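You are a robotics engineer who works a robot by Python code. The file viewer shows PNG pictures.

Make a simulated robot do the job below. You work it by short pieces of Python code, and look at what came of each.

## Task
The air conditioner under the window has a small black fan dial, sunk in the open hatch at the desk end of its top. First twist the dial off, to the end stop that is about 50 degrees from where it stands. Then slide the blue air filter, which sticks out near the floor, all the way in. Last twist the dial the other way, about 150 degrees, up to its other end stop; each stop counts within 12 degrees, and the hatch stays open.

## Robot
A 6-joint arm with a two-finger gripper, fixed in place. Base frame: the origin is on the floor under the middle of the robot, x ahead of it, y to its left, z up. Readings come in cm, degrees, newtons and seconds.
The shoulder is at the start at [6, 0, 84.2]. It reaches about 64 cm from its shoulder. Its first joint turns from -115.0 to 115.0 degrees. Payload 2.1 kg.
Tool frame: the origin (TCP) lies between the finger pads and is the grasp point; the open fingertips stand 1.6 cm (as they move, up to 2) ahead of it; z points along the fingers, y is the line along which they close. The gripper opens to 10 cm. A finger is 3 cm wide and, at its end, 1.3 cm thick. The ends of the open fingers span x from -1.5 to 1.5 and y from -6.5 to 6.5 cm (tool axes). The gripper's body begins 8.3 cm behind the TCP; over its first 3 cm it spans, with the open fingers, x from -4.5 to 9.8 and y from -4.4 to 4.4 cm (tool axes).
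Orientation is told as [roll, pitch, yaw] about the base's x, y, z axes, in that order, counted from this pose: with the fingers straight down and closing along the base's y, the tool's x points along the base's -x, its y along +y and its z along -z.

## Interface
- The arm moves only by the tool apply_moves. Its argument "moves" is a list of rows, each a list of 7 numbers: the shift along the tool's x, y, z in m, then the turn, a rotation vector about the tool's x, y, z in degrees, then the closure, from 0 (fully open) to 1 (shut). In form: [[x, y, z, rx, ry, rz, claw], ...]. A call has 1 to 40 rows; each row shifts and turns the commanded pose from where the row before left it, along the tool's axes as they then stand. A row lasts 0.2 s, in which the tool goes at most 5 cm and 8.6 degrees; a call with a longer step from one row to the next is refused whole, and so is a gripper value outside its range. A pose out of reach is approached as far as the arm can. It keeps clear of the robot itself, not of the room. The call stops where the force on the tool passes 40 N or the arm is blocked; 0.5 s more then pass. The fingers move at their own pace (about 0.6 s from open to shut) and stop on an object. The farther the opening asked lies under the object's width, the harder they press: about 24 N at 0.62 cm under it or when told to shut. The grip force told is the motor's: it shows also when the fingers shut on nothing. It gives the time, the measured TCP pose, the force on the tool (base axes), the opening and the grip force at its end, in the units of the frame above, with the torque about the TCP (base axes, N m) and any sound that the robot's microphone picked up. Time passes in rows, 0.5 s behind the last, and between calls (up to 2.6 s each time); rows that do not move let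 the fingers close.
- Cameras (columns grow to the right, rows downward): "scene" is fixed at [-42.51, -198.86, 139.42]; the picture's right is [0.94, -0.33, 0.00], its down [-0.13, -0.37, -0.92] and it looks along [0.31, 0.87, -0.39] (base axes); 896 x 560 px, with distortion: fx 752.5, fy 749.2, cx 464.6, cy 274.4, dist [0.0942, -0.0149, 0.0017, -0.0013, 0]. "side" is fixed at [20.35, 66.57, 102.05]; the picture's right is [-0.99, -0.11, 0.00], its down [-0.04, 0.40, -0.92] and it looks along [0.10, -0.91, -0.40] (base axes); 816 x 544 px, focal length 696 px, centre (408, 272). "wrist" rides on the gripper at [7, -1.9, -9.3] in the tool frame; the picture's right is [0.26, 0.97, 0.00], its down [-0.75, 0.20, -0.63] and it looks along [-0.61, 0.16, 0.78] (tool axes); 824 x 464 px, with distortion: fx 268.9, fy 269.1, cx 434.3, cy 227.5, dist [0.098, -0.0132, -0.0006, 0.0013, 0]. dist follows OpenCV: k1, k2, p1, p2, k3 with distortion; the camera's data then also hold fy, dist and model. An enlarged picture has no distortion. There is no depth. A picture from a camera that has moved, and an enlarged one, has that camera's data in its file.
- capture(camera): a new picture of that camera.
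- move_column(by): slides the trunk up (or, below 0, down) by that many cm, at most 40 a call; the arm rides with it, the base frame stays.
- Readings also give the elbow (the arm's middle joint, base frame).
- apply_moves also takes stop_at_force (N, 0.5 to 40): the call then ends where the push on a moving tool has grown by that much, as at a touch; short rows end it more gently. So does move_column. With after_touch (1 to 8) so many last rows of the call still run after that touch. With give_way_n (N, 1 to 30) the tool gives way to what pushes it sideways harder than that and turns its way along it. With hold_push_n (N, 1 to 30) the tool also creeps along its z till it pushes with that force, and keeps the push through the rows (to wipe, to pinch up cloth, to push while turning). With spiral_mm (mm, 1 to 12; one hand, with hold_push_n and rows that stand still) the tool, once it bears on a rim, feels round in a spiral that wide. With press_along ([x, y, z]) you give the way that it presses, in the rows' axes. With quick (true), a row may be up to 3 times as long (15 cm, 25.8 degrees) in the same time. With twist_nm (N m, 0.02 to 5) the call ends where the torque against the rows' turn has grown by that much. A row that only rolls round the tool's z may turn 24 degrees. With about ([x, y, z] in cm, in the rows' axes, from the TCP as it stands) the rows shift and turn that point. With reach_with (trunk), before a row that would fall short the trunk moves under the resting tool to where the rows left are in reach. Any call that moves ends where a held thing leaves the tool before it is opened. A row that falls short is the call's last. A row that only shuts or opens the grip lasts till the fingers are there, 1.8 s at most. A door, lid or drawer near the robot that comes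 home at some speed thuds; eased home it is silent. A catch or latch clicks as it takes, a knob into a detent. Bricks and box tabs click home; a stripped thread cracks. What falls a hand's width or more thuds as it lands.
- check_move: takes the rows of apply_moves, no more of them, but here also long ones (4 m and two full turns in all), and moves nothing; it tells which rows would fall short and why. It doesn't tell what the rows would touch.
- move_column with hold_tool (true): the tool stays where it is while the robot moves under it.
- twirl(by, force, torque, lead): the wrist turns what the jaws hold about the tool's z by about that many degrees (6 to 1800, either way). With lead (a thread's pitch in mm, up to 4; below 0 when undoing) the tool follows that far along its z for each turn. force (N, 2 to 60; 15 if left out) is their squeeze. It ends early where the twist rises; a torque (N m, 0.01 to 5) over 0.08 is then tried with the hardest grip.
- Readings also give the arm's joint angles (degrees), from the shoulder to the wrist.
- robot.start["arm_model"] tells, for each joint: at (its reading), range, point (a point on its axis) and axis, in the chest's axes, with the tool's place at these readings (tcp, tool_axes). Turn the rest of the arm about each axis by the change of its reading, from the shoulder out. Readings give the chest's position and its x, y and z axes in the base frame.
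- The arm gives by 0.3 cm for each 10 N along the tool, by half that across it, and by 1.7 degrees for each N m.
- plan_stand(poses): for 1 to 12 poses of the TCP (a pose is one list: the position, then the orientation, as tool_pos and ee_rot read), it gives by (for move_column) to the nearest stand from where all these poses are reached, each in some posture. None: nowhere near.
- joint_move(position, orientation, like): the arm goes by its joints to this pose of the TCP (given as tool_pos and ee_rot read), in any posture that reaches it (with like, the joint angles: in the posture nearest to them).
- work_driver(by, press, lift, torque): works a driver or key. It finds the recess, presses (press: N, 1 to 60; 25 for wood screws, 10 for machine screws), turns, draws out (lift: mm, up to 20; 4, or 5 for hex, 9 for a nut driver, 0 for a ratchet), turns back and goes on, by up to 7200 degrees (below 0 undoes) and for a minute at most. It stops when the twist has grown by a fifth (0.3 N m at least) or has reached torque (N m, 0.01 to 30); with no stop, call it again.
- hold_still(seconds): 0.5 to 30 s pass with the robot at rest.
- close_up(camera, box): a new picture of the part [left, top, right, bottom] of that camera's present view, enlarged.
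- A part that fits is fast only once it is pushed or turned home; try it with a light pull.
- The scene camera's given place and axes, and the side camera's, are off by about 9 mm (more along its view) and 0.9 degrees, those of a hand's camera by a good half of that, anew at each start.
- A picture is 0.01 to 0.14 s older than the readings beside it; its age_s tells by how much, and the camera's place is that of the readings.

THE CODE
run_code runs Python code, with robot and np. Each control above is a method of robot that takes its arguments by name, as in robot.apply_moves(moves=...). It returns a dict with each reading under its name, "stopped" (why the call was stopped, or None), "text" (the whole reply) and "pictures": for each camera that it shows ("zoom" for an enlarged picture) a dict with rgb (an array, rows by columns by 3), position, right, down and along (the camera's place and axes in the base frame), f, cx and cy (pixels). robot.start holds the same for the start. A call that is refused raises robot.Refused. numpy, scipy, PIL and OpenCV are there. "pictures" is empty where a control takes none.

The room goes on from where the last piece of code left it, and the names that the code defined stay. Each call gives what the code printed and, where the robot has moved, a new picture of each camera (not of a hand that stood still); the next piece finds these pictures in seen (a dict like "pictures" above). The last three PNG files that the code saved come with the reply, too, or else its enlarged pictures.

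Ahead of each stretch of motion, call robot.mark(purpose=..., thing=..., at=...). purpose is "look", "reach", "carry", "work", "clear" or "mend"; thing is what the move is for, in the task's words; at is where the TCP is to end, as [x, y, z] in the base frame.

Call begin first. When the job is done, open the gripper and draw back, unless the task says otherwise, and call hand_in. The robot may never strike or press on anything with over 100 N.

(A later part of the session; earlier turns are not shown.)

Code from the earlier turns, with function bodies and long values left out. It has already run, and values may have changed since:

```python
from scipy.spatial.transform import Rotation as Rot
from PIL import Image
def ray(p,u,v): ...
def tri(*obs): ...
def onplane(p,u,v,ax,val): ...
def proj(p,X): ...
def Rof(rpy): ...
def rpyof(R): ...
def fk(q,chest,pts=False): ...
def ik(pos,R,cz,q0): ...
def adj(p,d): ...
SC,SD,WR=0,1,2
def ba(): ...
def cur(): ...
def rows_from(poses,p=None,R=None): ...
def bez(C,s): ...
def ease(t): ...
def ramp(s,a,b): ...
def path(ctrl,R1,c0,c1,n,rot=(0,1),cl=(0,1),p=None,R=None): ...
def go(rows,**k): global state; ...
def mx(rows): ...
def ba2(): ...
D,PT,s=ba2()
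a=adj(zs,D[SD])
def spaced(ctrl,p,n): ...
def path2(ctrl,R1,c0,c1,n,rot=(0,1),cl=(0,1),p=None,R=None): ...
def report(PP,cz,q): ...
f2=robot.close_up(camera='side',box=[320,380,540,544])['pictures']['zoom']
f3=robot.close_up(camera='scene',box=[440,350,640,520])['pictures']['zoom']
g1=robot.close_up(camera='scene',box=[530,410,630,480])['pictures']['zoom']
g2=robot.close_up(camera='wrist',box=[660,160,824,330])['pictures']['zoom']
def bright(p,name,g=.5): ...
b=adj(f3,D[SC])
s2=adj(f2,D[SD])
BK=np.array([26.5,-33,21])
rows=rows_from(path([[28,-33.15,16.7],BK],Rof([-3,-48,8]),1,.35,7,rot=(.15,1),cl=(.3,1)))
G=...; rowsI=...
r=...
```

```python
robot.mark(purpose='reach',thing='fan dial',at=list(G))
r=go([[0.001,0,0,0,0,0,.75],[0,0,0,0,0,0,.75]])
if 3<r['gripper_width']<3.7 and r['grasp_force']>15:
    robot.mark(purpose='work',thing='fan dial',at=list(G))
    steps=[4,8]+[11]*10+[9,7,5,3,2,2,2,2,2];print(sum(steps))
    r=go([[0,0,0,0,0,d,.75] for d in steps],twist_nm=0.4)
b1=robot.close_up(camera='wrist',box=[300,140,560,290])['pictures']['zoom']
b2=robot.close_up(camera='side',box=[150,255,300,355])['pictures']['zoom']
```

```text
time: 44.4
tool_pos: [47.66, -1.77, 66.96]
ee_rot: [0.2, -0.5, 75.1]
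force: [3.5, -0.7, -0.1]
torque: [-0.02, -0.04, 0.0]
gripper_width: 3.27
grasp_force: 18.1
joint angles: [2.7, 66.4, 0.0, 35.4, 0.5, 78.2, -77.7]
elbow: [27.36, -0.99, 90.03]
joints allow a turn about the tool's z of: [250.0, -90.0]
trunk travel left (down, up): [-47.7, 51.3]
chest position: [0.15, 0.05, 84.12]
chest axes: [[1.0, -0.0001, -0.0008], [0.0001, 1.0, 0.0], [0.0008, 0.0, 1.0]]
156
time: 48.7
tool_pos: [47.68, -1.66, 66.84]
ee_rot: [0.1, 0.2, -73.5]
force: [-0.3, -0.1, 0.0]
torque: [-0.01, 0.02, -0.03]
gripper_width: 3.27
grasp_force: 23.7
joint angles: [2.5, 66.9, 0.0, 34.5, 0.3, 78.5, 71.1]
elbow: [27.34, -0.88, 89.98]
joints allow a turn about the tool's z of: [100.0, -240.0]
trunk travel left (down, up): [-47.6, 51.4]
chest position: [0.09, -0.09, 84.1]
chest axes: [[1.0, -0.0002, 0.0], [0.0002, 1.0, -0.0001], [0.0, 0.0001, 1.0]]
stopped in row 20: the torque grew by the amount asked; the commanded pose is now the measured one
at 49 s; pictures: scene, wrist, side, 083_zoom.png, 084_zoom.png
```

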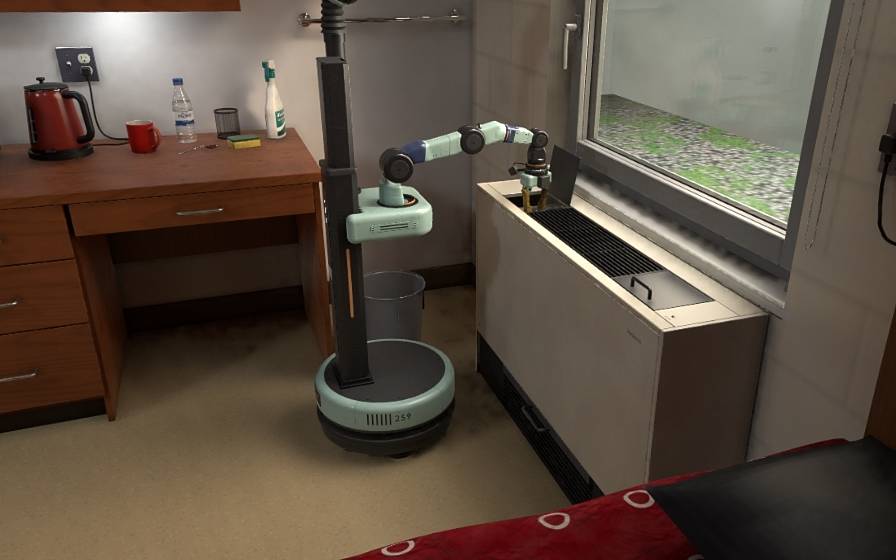

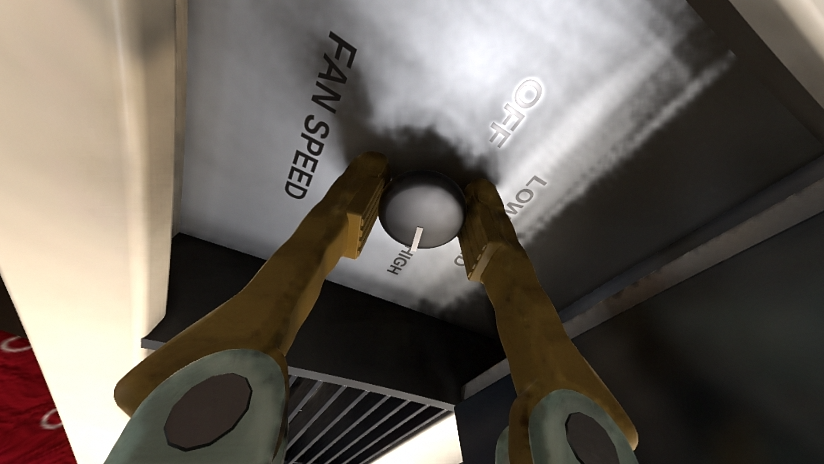

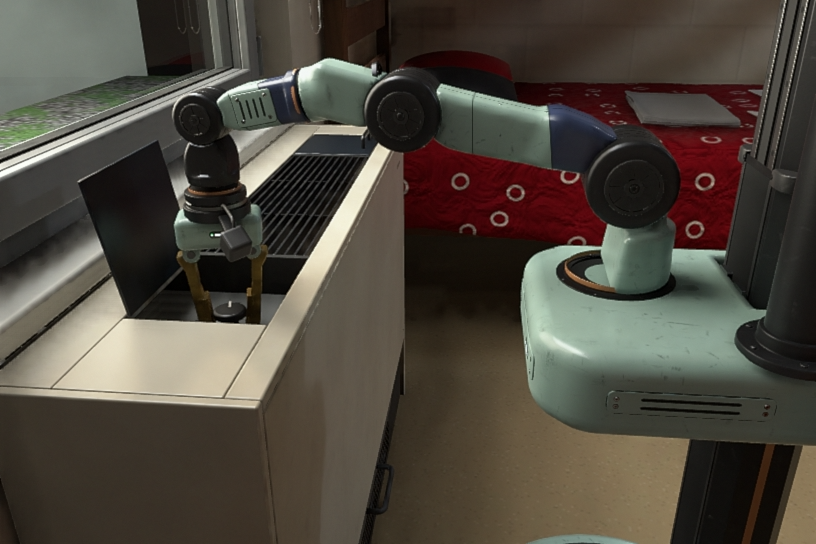

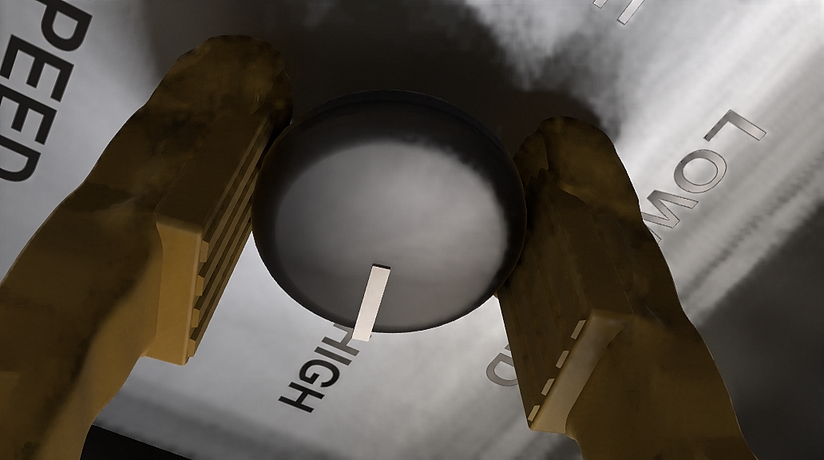

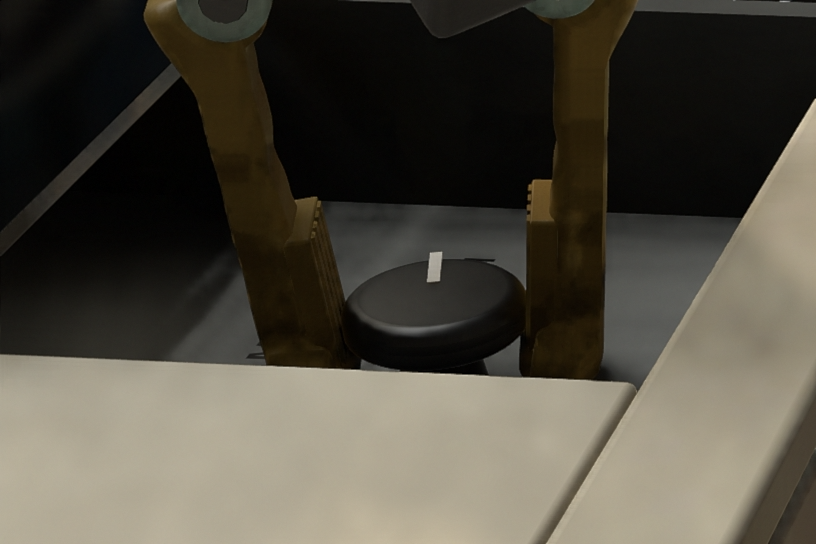

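```python
END=np.array([33,-3,85.])
robot.mark(purpose='clear',thing='fan dial',at=list(END))
QE=Rot.from_euler('y',-4,degrees=True).as_matrix()@Rof([0,0,-73.5])
PE=path2([[47.4,-1.7,77],[46,-1.8,83],END],QE,.42,0,12,rot=(0,.5),cl=(.5,.9))
rows=[[0,0,0,0,0,0,.42]]+rows_from(PE);ck=robot.check_move(moves=rows)['text'];print(mx(rows),ck)
if 'every row' in ck:
    r=go(rows)
e1=robot.close_up(camera='side',box=[150,255,300,355])['pictures']['zoom']
e2=robot.close_up(camera='scene',box=[440,350,640,520])['pictures']['zoom']
m=e1['rgb'][235:345,350:520].min(2)>130;vv,uu=np.nonzero(m)
pts=np.array([onplane(a,u+350,v+235,2,66.98)[:2] for u,v in zip(uu,vv)]);c=pts.mean(0)
ax=np.linalg.svd(pts-c)[2][0];ax*=np.sign(ax@(c-[47.55,-1.78]));print('pointer',np.degrees(np.arctan2(ax[1],ax[0])))
```

```text
(np.float64(2.746013155318774), np.float64(0.8207654197161902)) every row is in reach
time: 52.3
tool_pos: [32.84, -2.93, 85.06]
ee_rot: [4.0, -1.3, -73.6]
force: [0.2, -0.7, 1.4]
torque: [0.0, -0.04, -0.01]
gripper_width: 9.96
grasp_force: 0.0
joint angles: [6.5, 5.5, 0.0, 88.8, 0.4, 81.5, 67.0]
elbow: [10.8, -0.45, 105.41]
joints allow a turn about the tool's z of: [100.0, -240.0]
trunk travel left (down, up): [-47.6, 51.4]
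chest position: [0.09, -0.09, 84.1]
chest axes: [[1.0, 0.0, 0.0], [0.0, 1.0, -0.0001], [0.0, 0.0001, 1.0]]
pointer 101.36986468266534
at 52 s; pictures: scene, wrist, side, 088_zoom.png, 089_zoom.png
```

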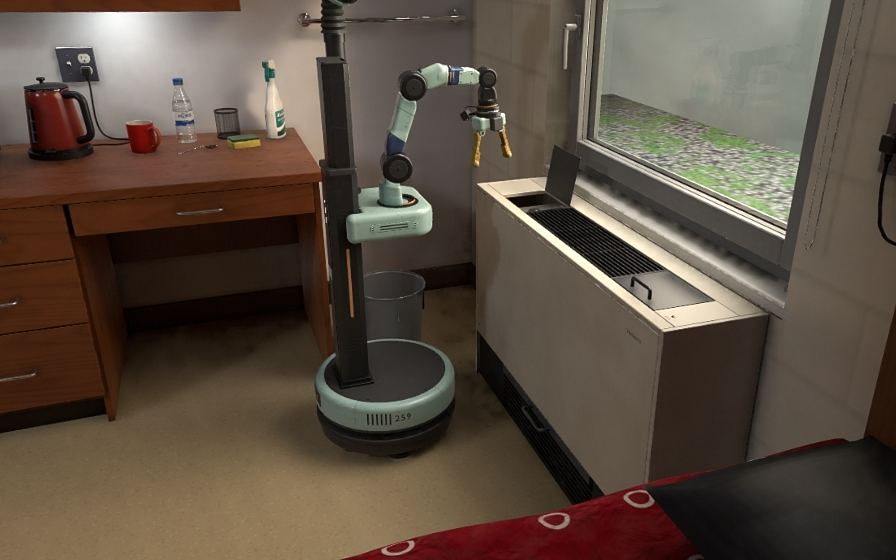

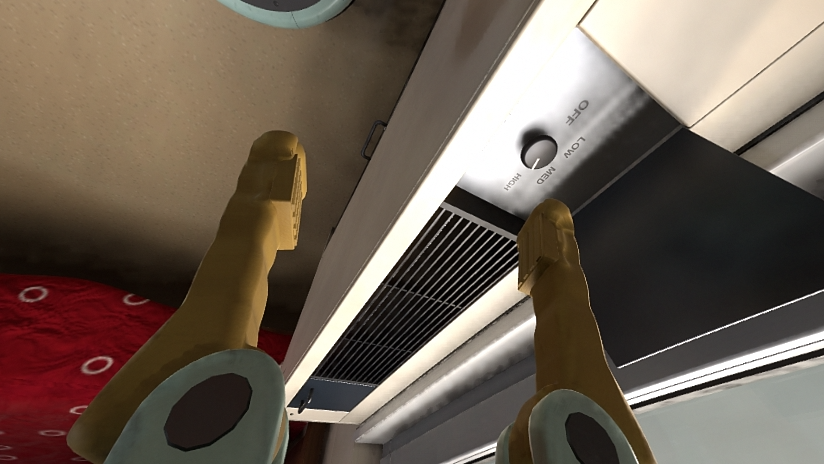

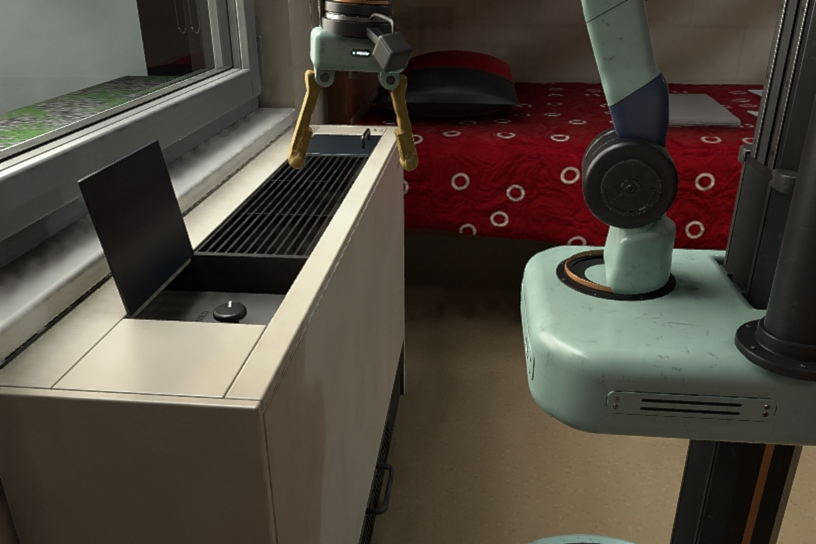

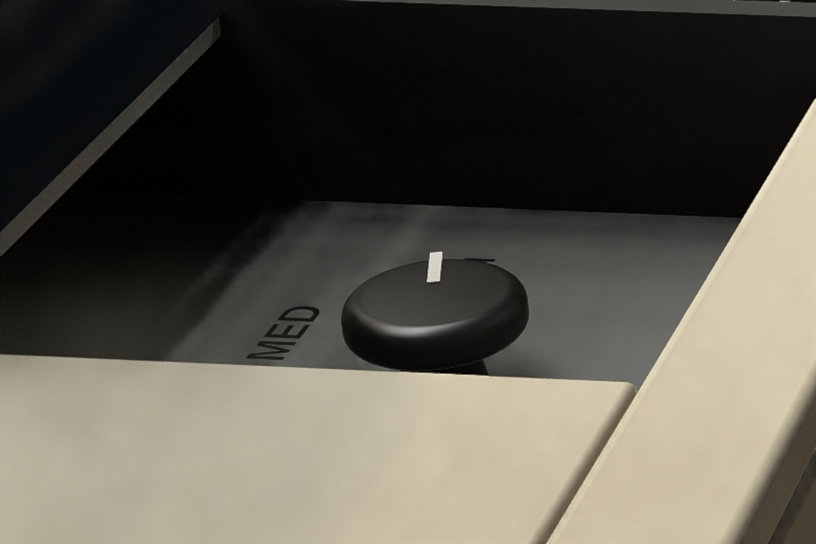

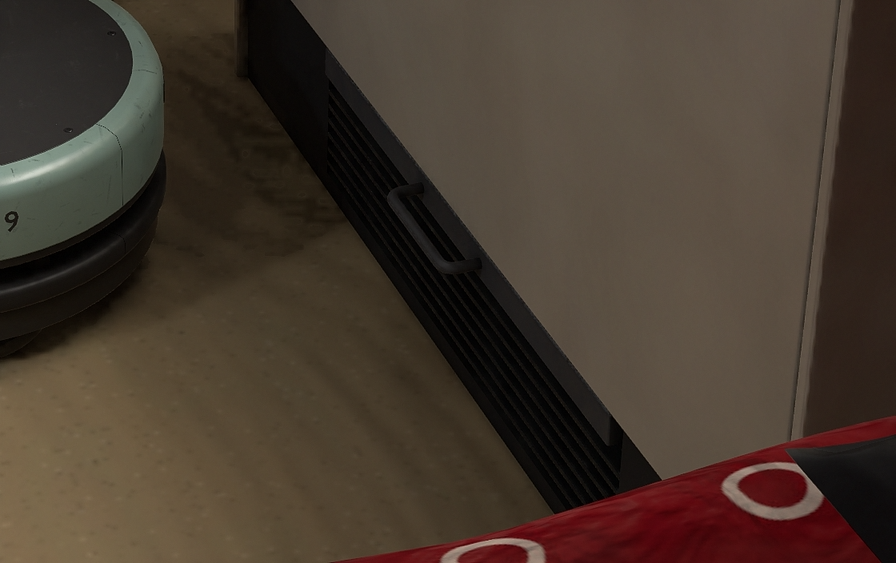

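```python
from scipy import ndimage
lab,n=ndimage.label(m);print([(int((lab==i).sum()),np.array(ndimage.center_of_mass(lab==i))[::-1]+[350,235]) for i in range(1,n+1)])
d=onplane(a,436,252,2,66.98)-onplane(a,433.5,281,2,66.98);print('pointer',np.degrees(np.arctan2(d[1],d[0])))
```

```text
[(366, array([434.26, 266.44])), (215, array([414.22, 329.61]))]
pointer -73.1734708192375
at 52 s; pictures: none, as the robot has not moved
```

Request:
hand_in()

```text
Handed in.
```

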